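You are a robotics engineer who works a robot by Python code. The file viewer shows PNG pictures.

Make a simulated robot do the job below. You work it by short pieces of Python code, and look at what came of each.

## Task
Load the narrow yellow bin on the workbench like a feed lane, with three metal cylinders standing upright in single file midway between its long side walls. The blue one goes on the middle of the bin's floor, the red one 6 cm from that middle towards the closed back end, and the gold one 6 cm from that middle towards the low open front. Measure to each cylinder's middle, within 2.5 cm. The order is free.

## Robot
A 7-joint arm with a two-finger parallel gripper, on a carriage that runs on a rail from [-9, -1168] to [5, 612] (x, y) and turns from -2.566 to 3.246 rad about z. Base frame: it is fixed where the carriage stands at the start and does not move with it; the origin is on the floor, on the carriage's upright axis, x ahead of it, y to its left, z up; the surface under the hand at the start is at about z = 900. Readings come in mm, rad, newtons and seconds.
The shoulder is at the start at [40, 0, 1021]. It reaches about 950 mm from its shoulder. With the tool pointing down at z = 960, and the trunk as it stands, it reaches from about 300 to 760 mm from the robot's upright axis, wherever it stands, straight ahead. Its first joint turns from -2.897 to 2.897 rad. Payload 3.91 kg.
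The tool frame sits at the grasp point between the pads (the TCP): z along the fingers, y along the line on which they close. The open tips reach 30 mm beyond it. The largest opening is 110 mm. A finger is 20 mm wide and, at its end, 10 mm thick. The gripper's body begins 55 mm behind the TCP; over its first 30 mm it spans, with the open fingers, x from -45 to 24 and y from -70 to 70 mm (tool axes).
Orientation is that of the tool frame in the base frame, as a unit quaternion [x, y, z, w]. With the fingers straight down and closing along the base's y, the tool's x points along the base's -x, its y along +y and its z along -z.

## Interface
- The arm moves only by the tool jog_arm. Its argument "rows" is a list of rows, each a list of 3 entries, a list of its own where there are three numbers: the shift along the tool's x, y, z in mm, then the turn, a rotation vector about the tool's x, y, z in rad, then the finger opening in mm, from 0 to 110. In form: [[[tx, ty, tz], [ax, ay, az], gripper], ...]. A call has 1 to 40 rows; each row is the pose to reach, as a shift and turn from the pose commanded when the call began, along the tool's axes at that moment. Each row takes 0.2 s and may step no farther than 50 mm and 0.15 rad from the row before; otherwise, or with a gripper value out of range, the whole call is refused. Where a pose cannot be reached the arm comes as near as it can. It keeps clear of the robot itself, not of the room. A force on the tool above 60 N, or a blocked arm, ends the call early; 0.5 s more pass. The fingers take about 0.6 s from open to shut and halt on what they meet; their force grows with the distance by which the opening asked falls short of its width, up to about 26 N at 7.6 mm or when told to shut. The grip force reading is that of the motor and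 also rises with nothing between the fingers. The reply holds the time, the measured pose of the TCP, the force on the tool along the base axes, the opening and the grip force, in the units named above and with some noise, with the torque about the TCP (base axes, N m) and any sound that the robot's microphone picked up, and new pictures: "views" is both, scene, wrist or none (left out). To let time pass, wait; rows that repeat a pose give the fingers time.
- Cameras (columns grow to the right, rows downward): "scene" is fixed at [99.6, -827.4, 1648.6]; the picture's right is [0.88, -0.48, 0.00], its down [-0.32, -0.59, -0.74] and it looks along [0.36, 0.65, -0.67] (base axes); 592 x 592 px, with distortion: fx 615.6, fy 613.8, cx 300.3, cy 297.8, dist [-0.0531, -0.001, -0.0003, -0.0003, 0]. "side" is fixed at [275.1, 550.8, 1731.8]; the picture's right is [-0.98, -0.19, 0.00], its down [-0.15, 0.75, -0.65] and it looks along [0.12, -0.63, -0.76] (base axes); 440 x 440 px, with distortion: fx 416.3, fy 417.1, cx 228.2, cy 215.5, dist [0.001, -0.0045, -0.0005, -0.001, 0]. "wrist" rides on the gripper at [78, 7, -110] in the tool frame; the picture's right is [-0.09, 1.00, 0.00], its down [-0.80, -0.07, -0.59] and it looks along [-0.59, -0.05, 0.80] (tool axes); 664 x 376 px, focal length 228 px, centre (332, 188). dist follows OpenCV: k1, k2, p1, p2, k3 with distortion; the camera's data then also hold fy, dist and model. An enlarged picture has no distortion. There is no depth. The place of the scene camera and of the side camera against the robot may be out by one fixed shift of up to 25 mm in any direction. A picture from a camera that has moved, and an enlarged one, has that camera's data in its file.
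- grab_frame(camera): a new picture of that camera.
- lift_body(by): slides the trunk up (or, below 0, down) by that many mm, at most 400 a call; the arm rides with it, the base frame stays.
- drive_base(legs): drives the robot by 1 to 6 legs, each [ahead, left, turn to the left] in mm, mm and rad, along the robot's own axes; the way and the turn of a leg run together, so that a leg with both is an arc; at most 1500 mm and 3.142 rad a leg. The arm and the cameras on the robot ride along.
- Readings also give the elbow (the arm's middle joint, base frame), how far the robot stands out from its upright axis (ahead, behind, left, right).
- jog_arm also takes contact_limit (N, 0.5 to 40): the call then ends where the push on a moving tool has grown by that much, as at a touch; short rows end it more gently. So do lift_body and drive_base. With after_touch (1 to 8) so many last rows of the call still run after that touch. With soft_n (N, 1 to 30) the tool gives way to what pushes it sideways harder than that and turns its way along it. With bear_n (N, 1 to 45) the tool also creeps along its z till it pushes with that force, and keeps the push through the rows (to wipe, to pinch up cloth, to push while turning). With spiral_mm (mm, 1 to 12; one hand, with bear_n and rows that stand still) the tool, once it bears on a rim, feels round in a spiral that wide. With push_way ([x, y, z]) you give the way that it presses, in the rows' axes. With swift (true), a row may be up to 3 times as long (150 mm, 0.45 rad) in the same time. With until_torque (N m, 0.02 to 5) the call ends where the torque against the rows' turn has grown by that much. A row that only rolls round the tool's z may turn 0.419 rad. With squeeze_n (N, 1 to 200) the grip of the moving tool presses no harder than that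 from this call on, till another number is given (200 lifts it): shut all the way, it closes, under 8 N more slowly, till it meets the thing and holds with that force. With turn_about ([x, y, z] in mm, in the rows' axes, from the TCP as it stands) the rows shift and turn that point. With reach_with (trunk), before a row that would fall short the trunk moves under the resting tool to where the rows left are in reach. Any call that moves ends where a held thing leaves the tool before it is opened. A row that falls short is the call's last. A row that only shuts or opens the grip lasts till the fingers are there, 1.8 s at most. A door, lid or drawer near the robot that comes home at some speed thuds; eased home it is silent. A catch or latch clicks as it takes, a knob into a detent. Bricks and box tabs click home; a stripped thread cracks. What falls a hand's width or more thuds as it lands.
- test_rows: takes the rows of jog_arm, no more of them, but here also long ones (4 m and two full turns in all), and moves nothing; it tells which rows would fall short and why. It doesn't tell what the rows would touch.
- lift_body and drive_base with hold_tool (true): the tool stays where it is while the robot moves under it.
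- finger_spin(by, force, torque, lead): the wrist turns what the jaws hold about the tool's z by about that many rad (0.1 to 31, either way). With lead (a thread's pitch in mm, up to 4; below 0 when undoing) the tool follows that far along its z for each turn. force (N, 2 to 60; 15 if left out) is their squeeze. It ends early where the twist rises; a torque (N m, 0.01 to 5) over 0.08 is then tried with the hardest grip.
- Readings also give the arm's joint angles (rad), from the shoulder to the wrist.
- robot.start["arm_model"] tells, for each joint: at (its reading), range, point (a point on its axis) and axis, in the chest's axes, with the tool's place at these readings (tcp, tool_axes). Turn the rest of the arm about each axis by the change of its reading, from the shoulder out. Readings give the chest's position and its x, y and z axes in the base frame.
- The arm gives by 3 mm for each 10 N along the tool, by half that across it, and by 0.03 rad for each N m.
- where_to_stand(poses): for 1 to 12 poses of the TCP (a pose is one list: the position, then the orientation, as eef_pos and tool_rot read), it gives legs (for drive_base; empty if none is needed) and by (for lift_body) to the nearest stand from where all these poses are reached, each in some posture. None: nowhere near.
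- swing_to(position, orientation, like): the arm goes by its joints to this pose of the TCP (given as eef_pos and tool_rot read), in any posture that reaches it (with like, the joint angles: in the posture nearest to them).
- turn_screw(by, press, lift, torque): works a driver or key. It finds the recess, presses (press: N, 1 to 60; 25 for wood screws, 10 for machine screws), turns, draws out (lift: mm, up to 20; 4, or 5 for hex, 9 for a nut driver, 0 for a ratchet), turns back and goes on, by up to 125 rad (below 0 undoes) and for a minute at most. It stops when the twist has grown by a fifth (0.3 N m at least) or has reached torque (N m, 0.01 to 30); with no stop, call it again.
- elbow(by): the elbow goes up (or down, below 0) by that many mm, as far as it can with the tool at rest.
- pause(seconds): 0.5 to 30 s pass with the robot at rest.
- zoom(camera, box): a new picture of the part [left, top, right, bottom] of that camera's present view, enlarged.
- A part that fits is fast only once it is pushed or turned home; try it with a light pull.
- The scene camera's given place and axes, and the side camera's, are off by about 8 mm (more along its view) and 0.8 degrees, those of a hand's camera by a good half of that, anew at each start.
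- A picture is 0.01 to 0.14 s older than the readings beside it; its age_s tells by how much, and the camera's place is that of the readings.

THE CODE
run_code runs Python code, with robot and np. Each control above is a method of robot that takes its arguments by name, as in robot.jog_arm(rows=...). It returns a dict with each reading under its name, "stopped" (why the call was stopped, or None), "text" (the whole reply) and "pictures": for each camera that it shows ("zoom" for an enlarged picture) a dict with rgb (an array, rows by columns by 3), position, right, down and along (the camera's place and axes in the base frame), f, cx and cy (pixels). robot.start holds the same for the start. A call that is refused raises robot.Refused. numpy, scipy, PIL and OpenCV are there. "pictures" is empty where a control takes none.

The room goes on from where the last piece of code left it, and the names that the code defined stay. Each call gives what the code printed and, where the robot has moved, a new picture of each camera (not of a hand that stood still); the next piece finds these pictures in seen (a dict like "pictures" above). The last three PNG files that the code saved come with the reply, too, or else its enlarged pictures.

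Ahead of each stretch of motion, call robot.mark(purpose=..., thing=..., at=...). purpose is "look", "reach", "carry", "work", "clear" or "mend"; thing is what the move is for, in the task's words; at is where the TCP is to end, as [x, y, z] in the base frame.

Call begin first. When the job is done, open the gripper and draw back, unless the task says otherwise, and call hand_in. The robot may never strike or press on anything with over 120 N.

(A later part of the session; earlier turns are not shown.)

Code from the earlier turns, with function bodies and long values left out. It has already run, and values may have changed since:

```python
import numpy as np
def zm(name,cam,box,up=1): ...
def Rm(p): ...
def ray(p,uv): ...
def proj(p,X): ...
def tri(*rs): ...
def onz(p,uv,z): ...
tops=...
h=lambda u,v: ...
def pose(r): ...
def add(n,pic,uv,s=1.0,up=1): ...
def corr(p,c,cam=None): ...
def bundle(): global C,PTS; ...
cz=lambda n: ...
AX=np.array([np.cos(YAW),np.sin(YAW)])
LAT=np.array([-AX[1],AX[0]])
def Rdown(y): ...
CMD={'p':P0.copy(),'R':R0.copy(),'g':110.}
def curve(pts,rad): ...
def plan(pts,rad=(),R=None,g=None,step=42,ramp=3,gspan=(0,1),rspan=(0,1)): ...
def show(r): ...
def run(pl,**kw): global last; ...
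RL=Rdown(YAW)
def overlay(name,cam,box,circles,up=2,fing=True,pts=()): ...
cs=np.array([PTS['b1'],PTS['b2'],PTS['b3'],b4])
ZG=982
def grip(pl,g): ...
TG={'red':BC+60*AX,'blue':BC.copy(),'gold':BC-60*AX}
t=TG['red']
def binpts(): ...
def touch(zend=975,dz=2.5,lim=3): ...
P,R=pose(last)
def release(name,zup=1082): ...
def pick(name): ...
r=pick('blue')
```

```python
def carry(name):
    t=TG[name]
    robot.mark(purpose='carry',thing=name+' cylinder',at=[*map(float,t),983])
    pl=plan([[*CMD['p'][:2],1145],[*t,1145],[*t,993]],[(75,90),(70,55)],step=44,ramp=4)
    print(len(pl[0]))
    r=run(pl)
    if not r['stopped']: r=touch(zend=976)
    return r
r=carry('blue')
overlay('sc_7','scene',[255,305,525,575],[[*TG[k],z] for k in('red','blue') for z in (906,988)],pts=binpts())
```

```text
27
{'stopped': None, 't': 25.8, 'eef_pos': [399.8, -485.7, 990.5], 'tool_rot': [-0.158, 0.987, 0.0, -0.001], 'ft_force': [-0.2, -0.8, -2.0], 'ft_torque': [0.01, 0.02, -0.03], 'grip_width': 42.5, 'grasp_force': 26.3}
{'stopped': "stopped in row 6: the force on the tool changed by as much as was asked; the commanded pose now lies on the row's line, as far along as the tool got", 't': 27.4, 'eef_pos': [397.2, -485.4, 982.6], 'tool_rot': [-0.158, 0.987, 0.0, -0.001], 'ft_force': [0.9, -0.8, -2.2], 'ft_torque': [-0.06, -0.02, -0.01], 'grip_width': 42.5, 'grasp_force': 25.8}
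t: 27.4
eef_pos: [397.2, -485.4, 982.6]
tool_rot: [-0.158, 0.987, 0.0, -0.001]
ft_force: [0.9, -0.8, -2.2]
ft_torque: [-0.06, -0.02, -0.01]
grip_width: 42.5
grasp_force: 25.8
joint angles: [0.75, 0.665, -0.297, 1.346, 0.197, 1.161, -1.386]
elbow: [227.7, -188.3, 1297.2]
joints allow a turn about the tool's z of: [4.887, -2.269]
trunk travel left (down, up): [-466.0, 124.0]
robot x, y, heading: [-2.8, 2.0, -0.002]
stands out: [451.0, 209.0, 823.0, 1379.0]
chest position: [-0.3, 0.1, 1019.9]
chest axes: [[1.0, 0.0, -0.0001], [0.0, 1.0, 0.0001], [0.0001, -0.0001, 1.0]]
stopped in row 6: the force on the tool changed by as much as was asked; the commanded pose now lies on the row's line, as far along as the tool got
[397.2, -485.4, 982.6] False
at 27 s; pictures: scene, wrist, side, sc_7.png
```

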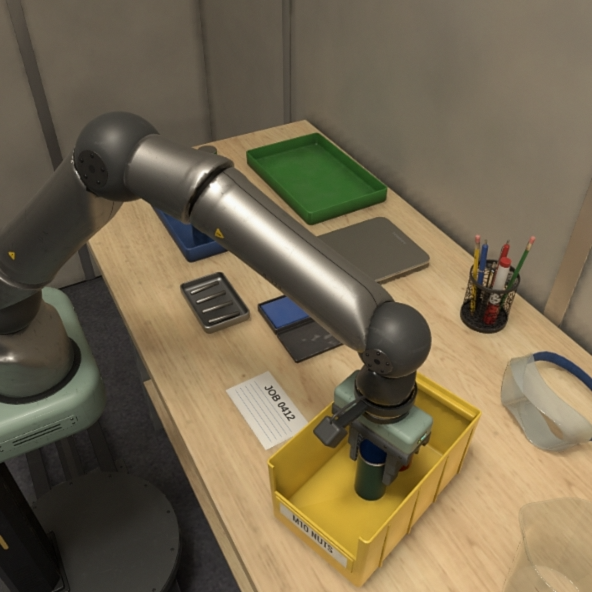

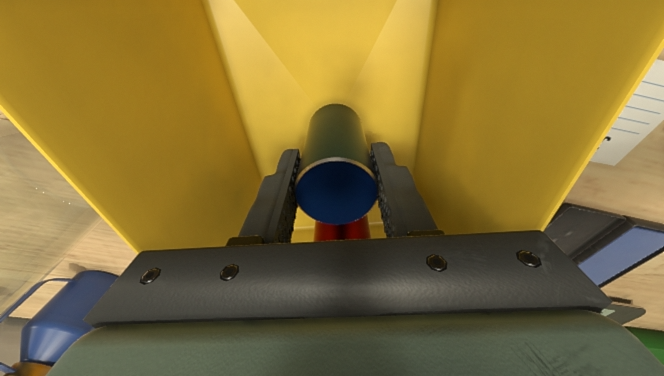

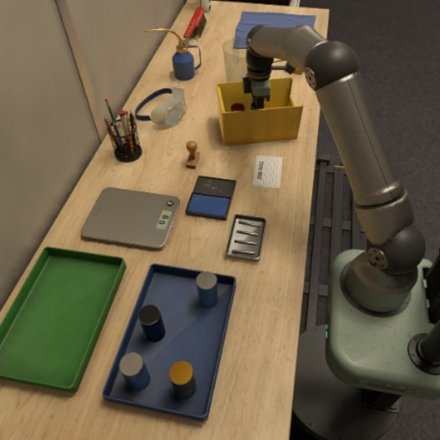

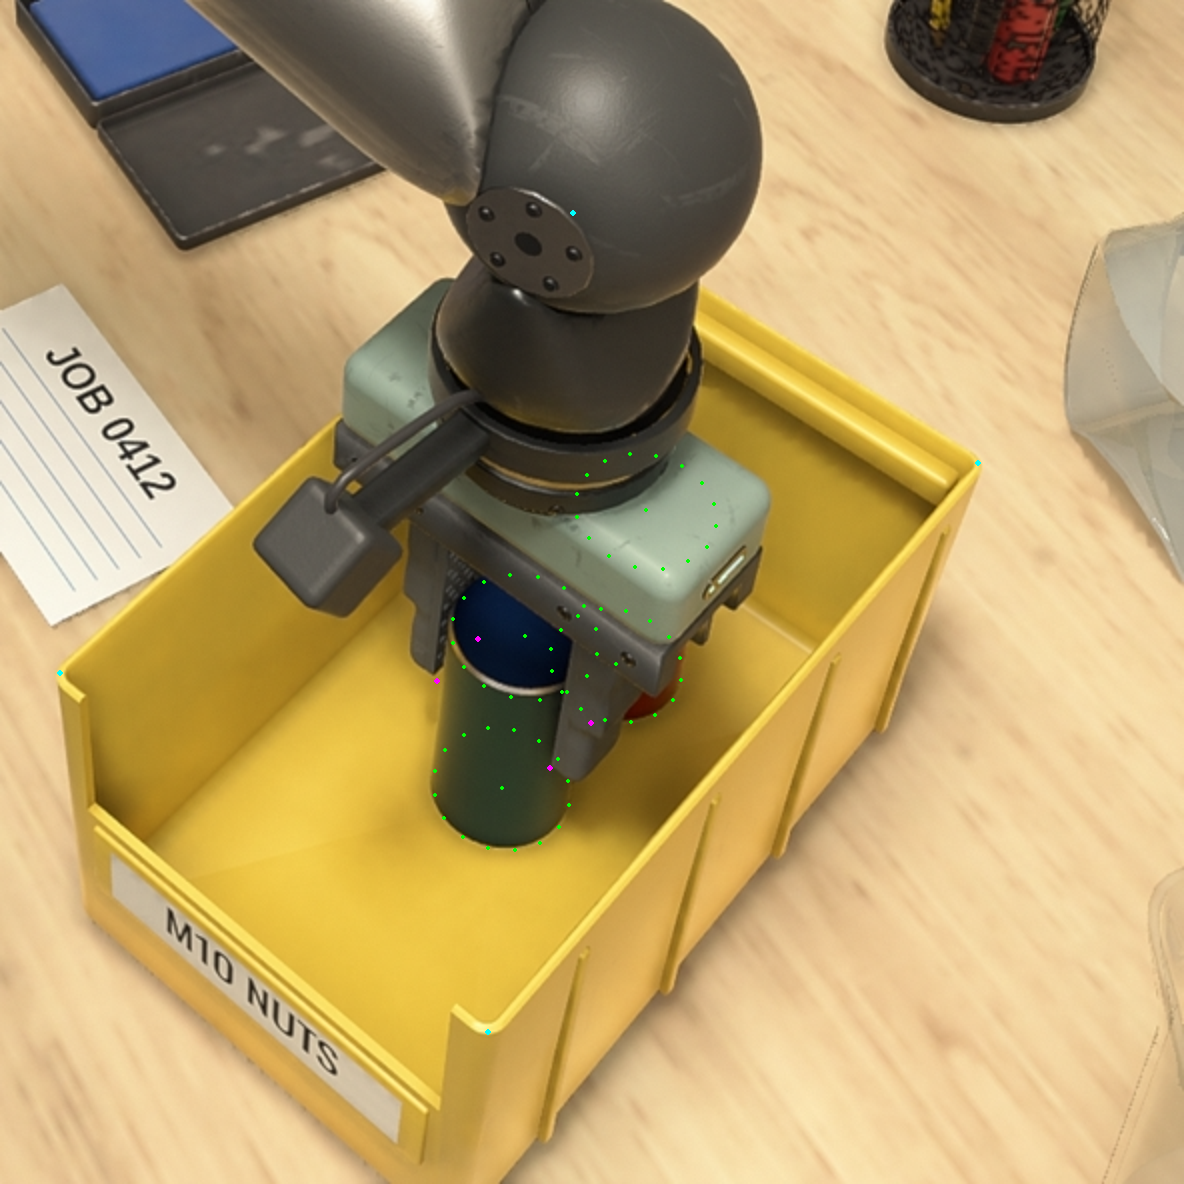

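```python
r=release('blue')
if not r['stopped']:
    CMD['p']=(CMD['p']+np.array(r['eef_pos']))/2
    r=pick('gold')
overlay('sc_8','scene',[130,120,250,240],[PTS[k] for k in tops if k not in('red','blue')])
overlay('sc_9','scene',[255,305,525,575],[[*TG[k],z] for k in TG for z in (906,988)],pts=binpts())
```

```text
{'stopped': None, 't': 29.2, 'eef_pos': [396.5, -486.1, 1081.7], 'tool_rot': [-0.158, 0.987, 0.0, -0.001], 'ft_force': [-0.6, 0.3, 0.2], 'ft_torque': [0.01, 0.01, -0.03], 'grip_width': 64.6, 'grasp_force': 0.1}
[[ 414.8  198.4 1095.5]
 [ 415.9  241.2 1096.2]
 [ 417.   283.5 1090.8]
 [ 417.9  317.4 1066.6]
 [ 418.1  323.8 1033.4]
 [ 418.1  323.8 1007.7]
 [ 418.1  323.8  990.6]
 [ 418.1  323.8  982. ]]
{'stopped': None, 't': 35.5, 'eef_pos': [417.4, 324.5, 982.7], 'tool_rot': [-0.158, 0.987, 0.0, -0.001], 'ft_force': [-0.5, 0.6, 0.0], 'ft_torque': [-0.04, -0.06, 0.0], 'grip_width': 42.6, 'grasp_force': 25.9}
[417.4, 324.5, 982.7] False
[417.4, 324.5, 982.7] False
at 36 s; pictures: scene, wrist, side, sc_8.png, sc_9.png
```

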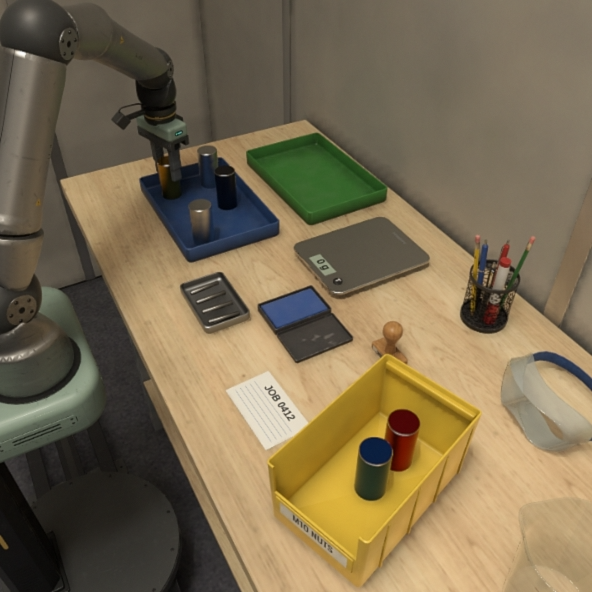

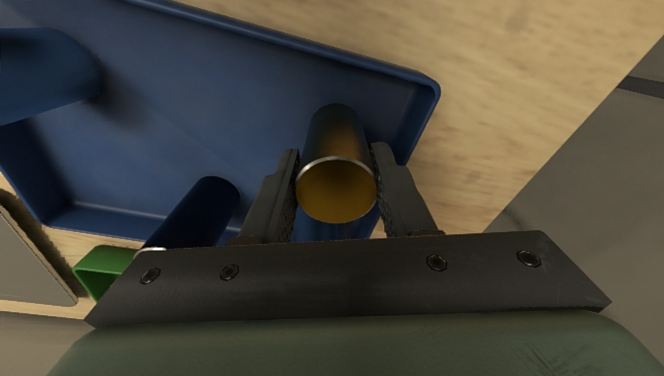

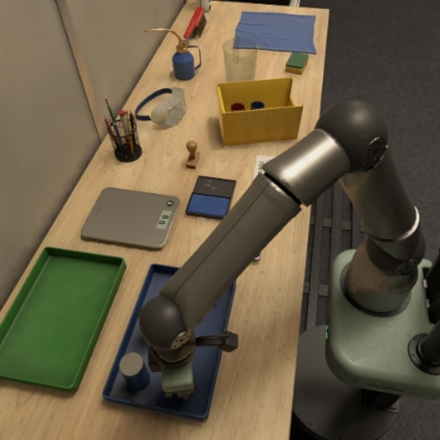

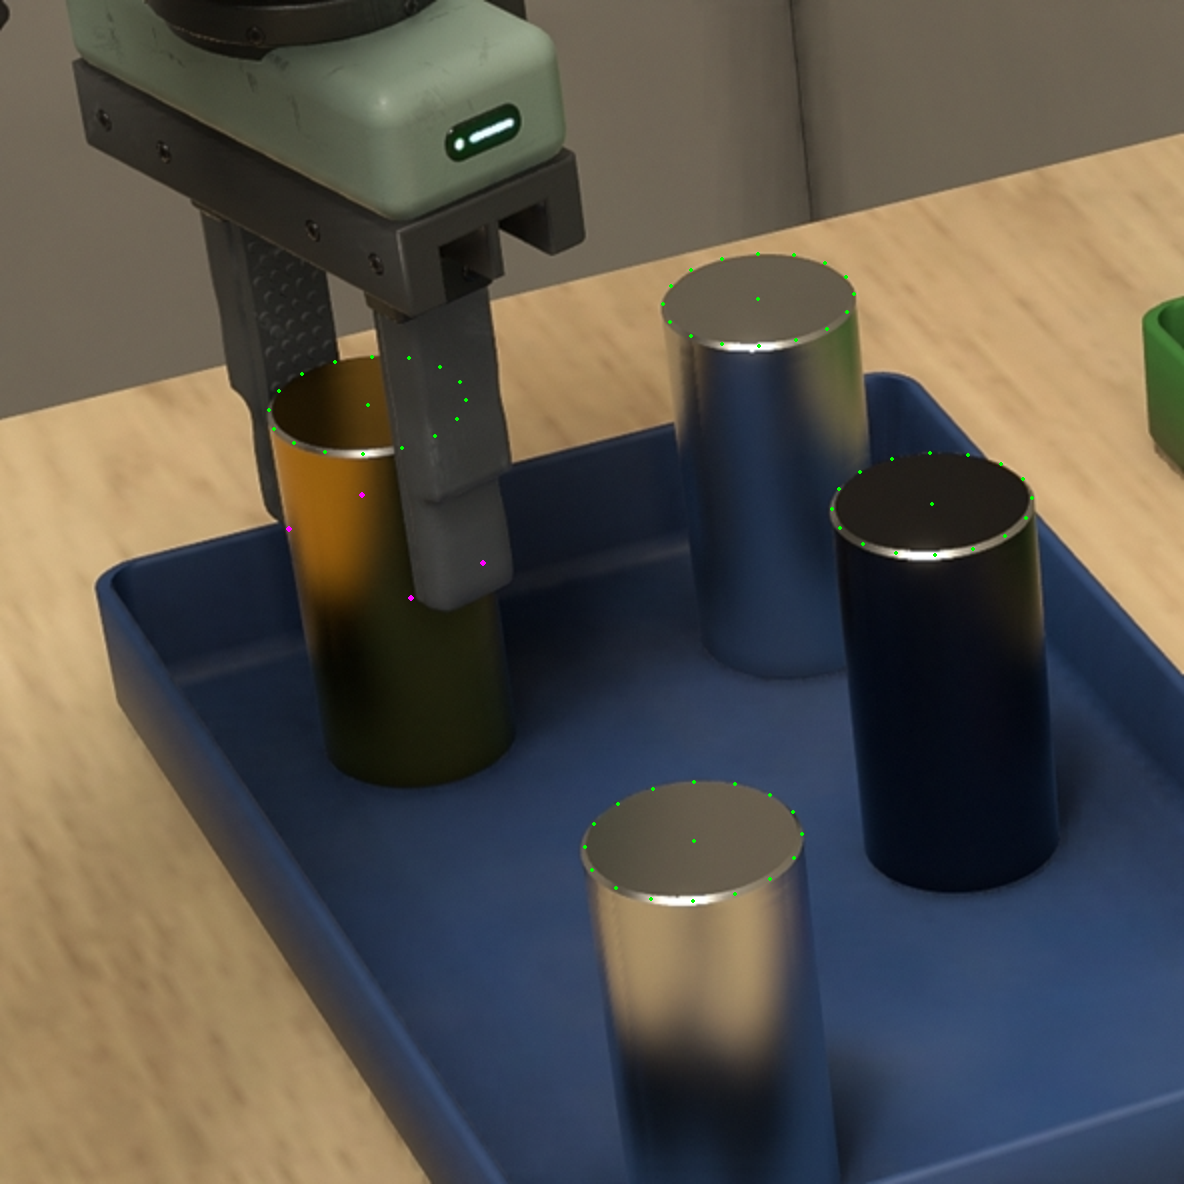

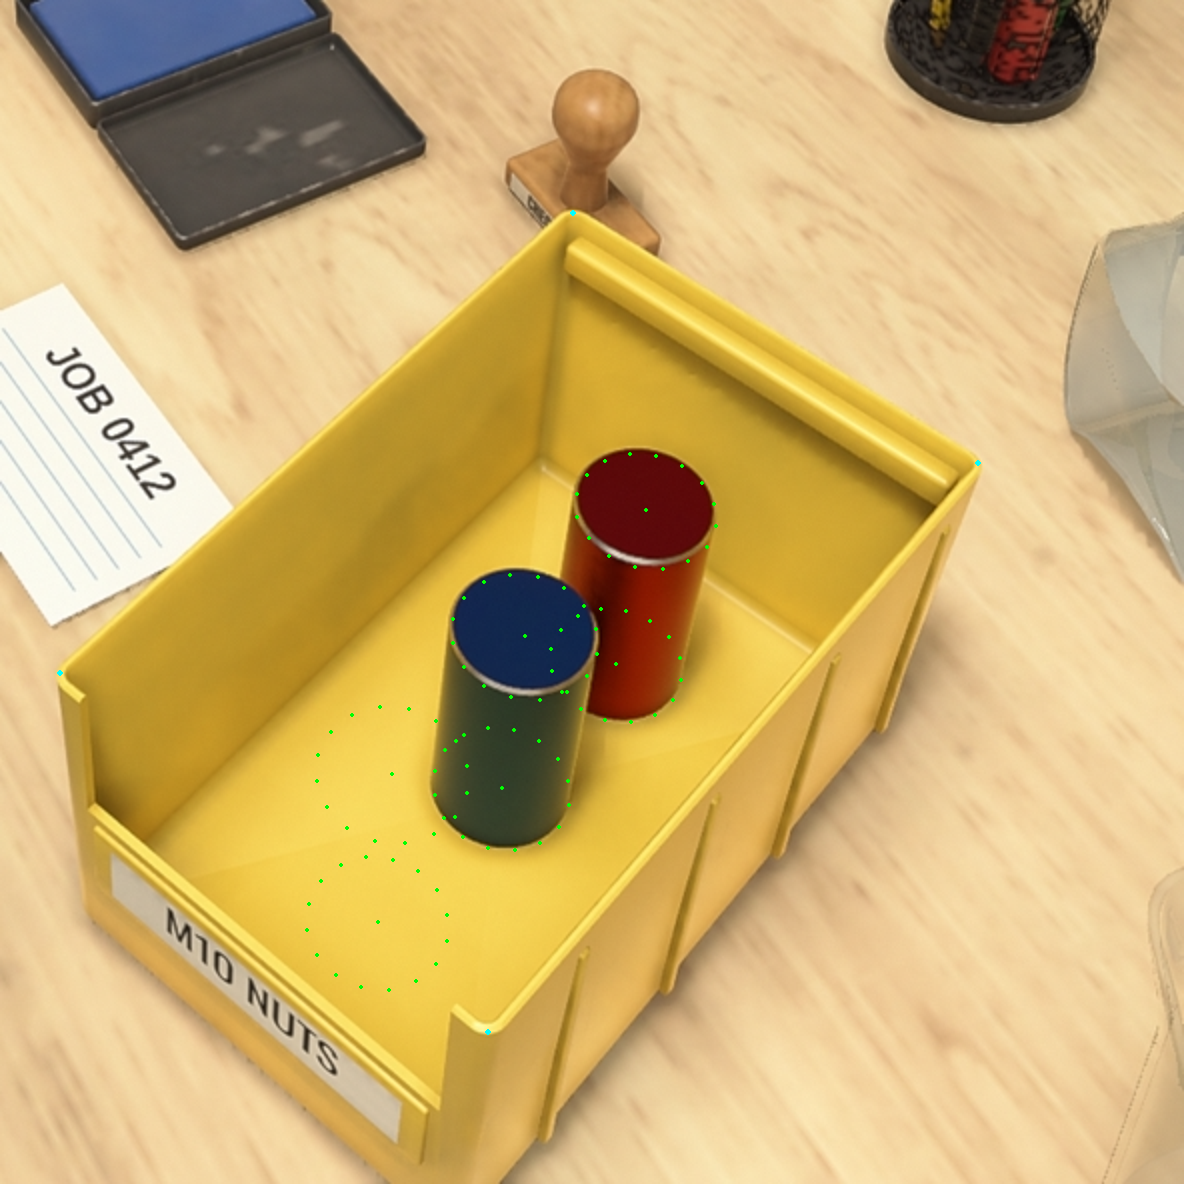

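```python
t=TG['gold']
tr=robot.test_rows(rows=plan([[*CMD['p'][:2],1145],[*t,1145],[*t,993]],[(75,90),(70,55)],step=44,ramp=4)[0])['text'];print(tr)
if 'every row is in reach' in tr:
    r=carry('gold')
    overlay('sc_10','scene',[255,305,525,575],[[*TG[k],906] for k in TG],pts=binpts())
```

```text
every row is in reach
29
{'stopped': None, 't': 41.7, 'eef_pos': [339.6, -504.5, 991.8], 'tool_rot': [-0.158, 0.987, 0.0, -0.001], 'ft_force': [0.1, -0.9, -3.2], 'ft_torque': [0.03, -0.02, 0.02], 'grip_width': 42.6, 'grasp_force': 25.7}
{'stopped': "stopped in row 6: the force on the tool changed by as much as was asked; the commanded pose now lies on the row's line, as far along as the tool got", 't': 43.4, 'eef_pos': [340.2, -505.8, 982.7], 'tool_rot': [-0.158, 0.987, 0.0, -0.001], 'ft_force': [1.2, -1.1, -3.3], 'ft_torque': [0.02, -0.03, 0.0], 'grip_width': 42.6, 'grasp_force': 25.9}
t: 43.4
eef_pos: [340.2, -505.8, 982.7]
tool_rot: [-0.158, 0.987, 0.0, -0.001]
ft_force: [1.2, -1.1, -3.3]
ft_torque: [0.02, -0.03, 0.0]
grip_width: 42.6
grasp_force: 25.9
joint angles: [0.764, 0.641, -0.415, 1.415, 0.265, 1.141, -1.534]
elbow: [210.9, -184.8, 1307.4]
joints allow a turn about the tool's z of: [5.061, -2.269]
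trunk travel left (down, up): [-466.0, 124.0]
robot x, y, heading: [-2.8, 2.0, -0.002]
stands out: [391.0, 209.0, 823.0, 1379.0]
chest position: [-0.3, 0.1, 1019.9]
chest axes: [[1.0, 0.0, -0.0001], [0.0, 1.0, 0.0001], [0.0001, -0.0001, 1.0]]
stopped in row 6: the force on the tool changed by as much as was asked; the commanded pose now lies on the row's line, as far along as the tool got
[340.2, -505.8, 982.7] False
at 43 s; pictures: scene, wrist, side, sc_10.png
```

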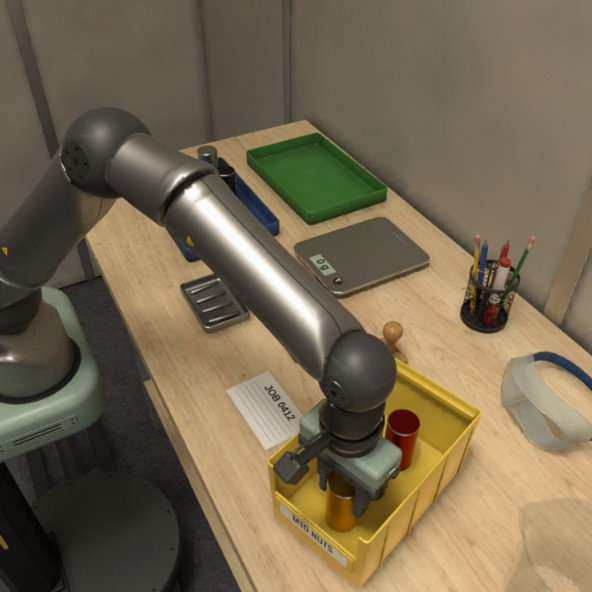

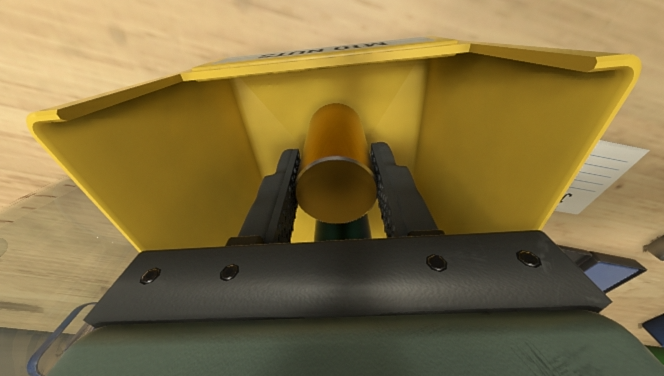

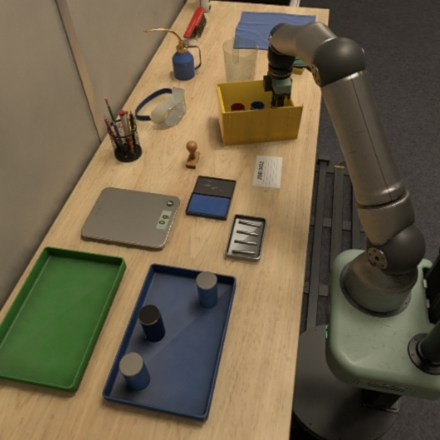

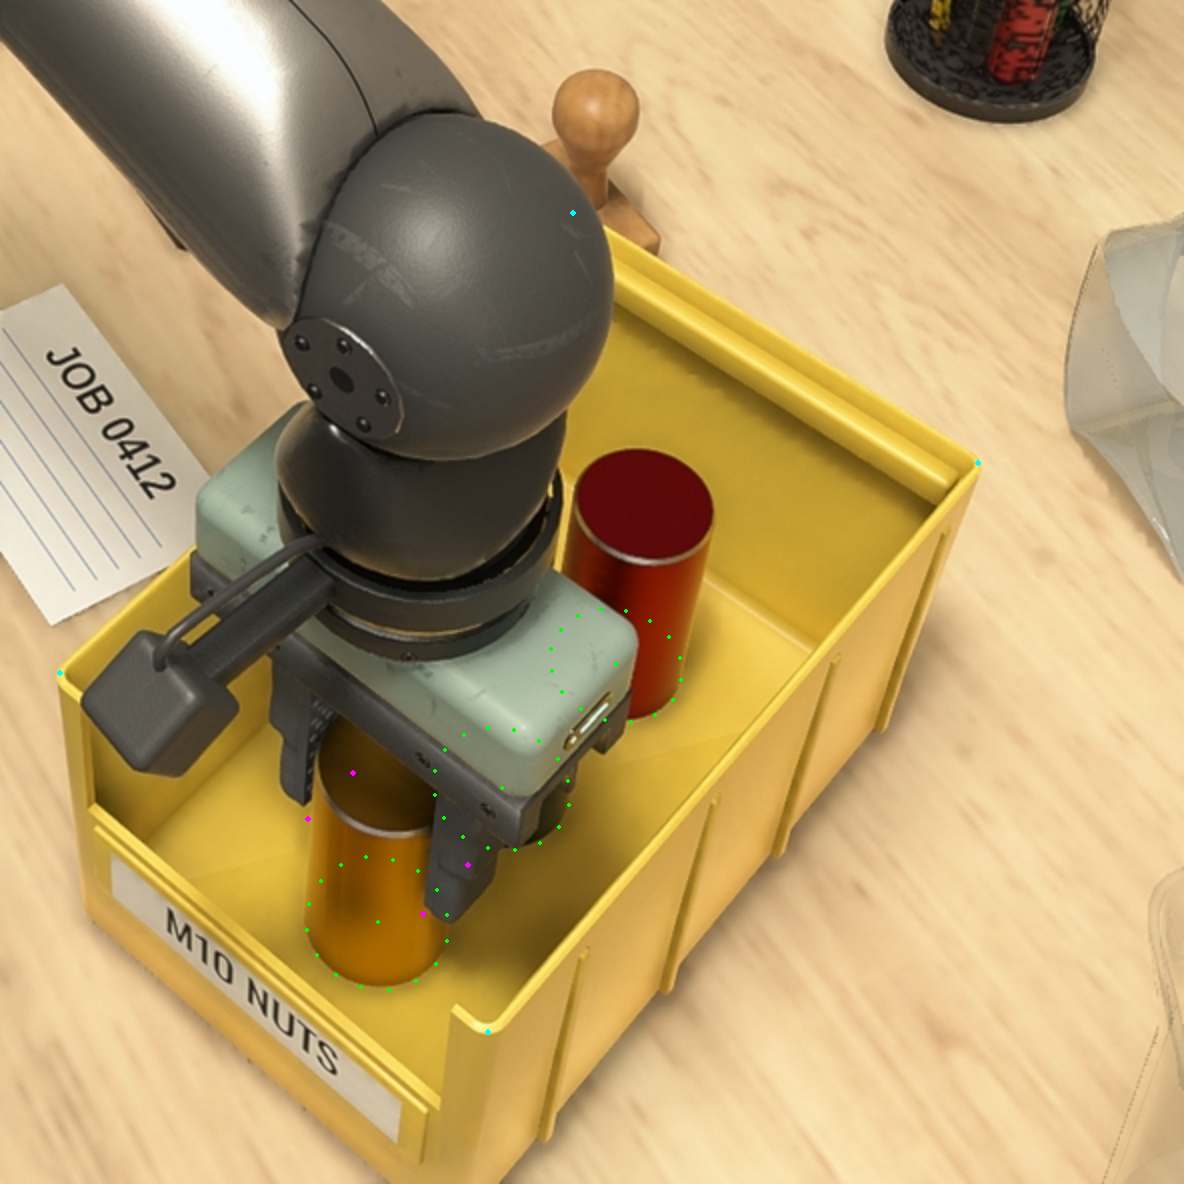

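```python
t=TG['gold']; CMD.update(p=np.array([*t,last['eef_pos'][2]+0.5]),R=RL,g=64)
end=[340.,-410.,1200.]
robot.mark(purpose='clear',thing='gold cylinder',at=end)
rows,e,W=plan([[*t,1130],end],[(55,60)],g=110,gspan=(.45,1),step=42,ramp=3)
r=run(([[[0,0,0],[0,0,0],64]]+rows,e,W))
overlay('sc_11','scene',[255,320,525,590],[[*TG[k],988] for k in TG],pts=binpts(),fing=False)
overlay('si_11','side',[205,60,315,170],[[*TG[k],988] for k in TG],pts=binpts(),fing=False)
overlay('w_11','wrist',[100,0,500,226],[[*TG[k],988] for k in TG],pts=binpts(),fing=False)
```

```text
{'stopped': None, 't': 46.3, 'eef_pos': [341.7, -410.2, 1199.4], 'tool_rot': [-0.162, 0.987, -0.001, 0.0], 'ft_force': [-0.3, -0.5, -0.4], 'ft_torque': [0.0, -0.02, 0.01], 'grip_width': 109.8, 'grasp_force': 0.0}
at 46 s; pictures: scene, wrist, side, sc_11.png, si_11.png, w_11.png
```

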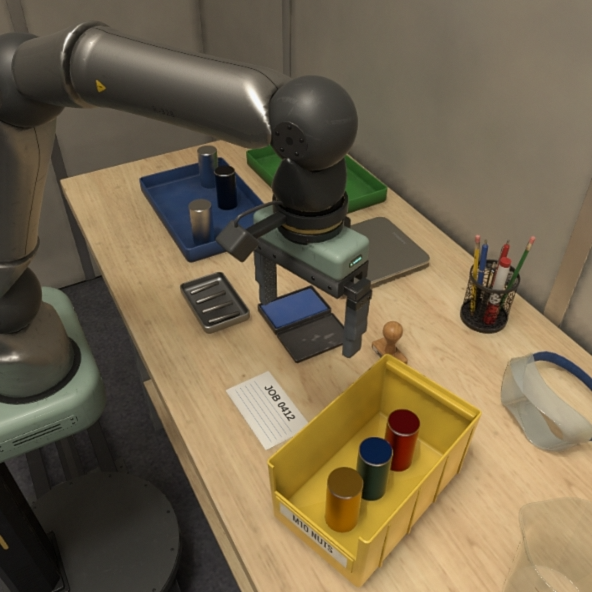

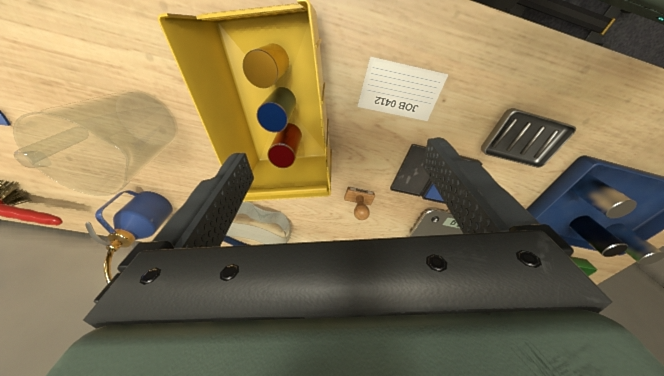

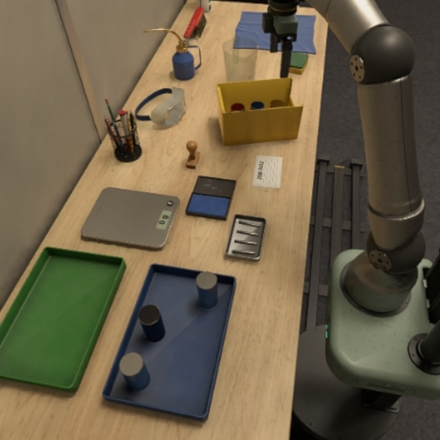

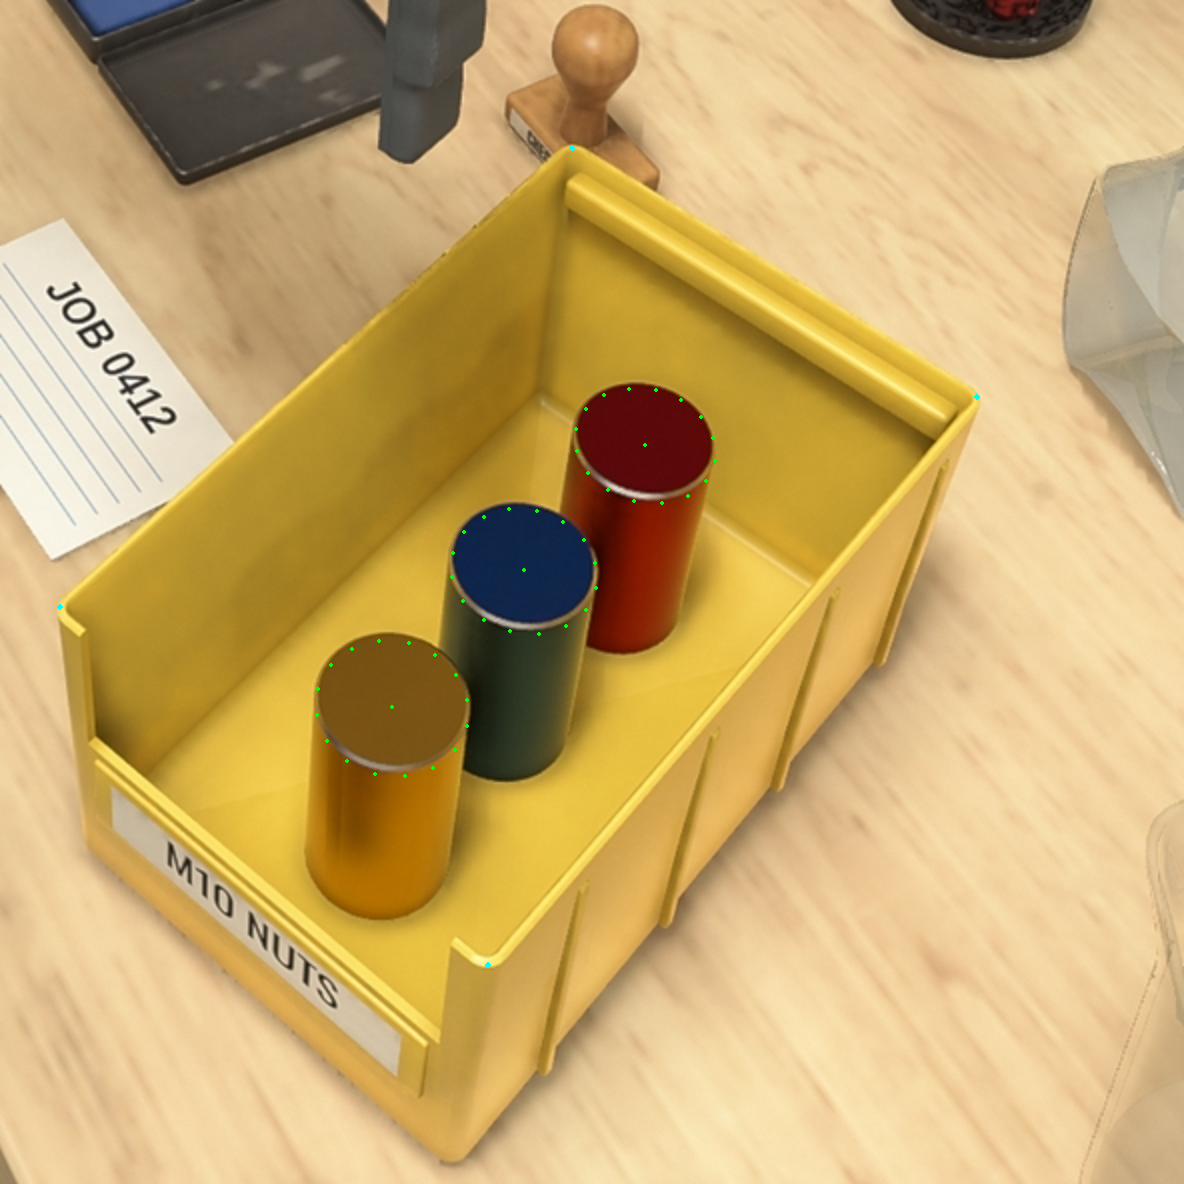

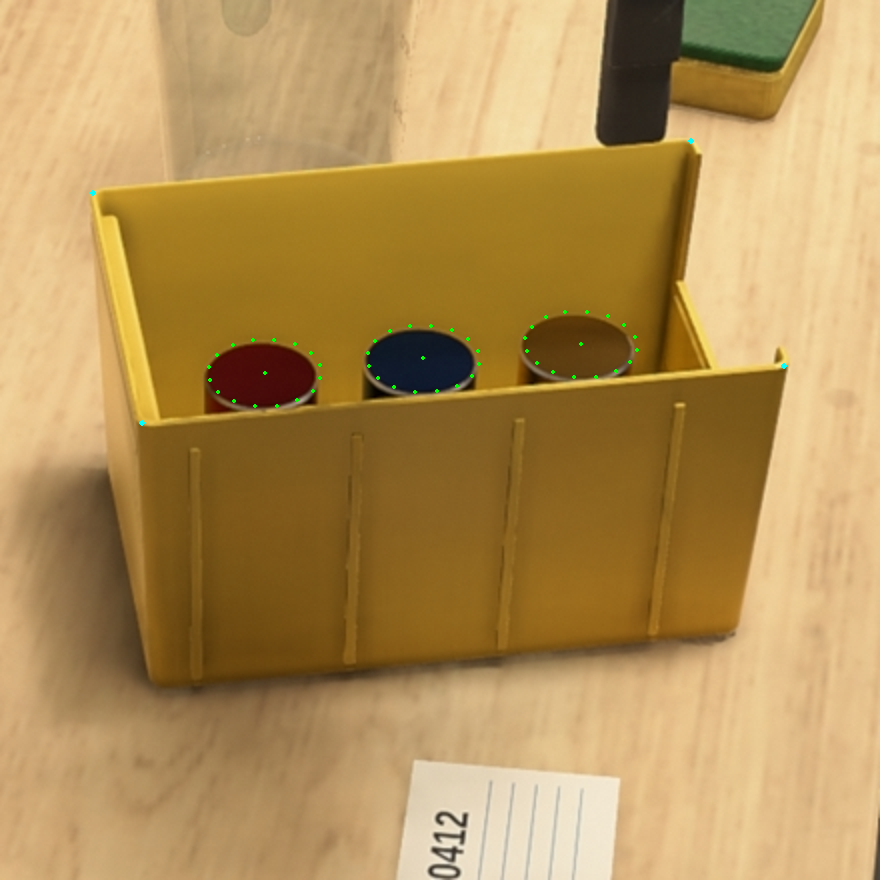

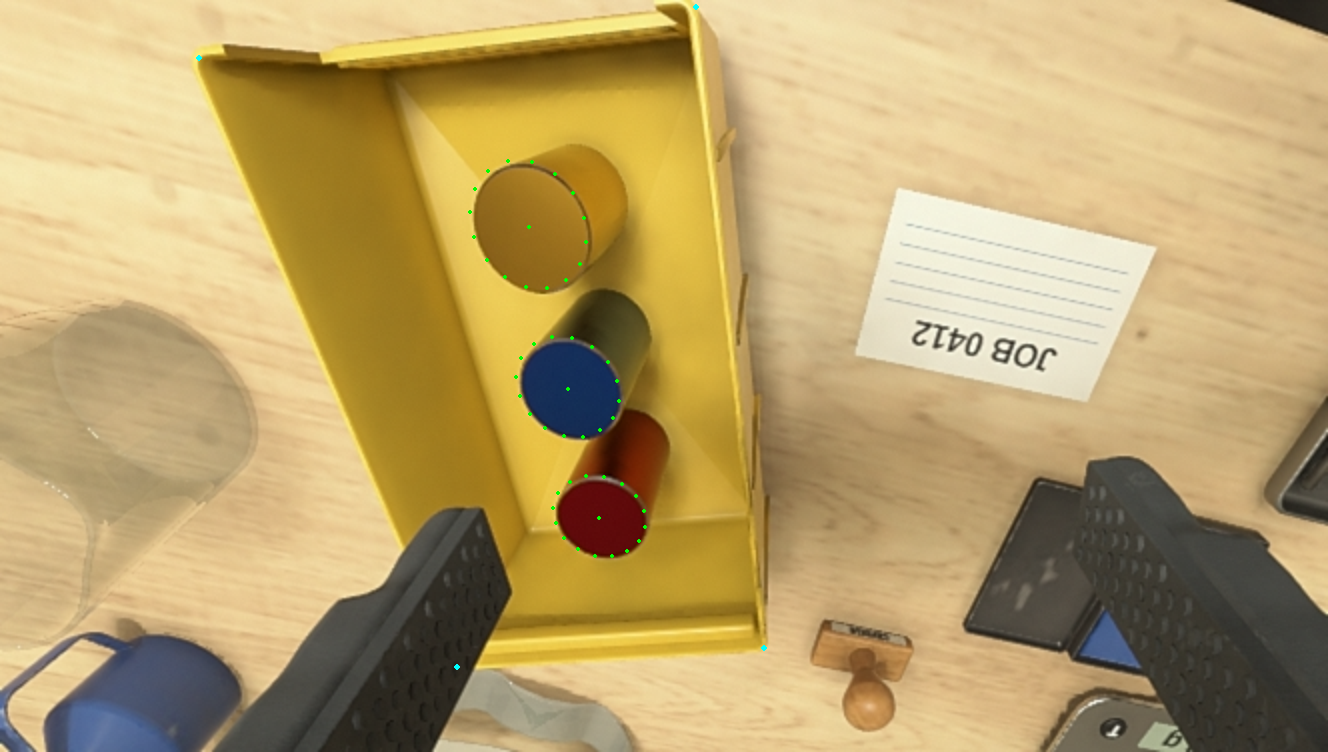

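```python
mid=cs.mean(0)[:2]
for k,(a,b) in {'red':((643,440),(262,376)),'blue':((523,566),(420,362)),'gold':((393,702),(577,348))}.items():
    X,e=tri(ray(cz('sc_11'),h(*a)),ray(cz('si_11'),h(*b))); d=X[:2]-mid
    print(k,'along %.1f across %.1f top z %.1f'%(d@AX,d@LAT,X[2]),e)
for uv in [(394,80),(531,531)]:
    d=onz(cz('w_11'),h(*uv),906)[:2]-mid; print('floor corner',round(d@AX,1),round(d@LAT,1))
```

```text
red along 61.6 across 2.0 top z 987.7 [0.1, 0.1]
blue along 1.8 across 1.8 top z 987.3 [0.1, 0.1]
gold along -57.9 across 1.6 top z 987.3 [0.1, 0.1]
floor corner -108.4 -66.6
floor corner 108.4 -67.1
at 46 s; pictures: none, as the robot has not moved
```

Request:
hand_in()

```text
Handed in.
```

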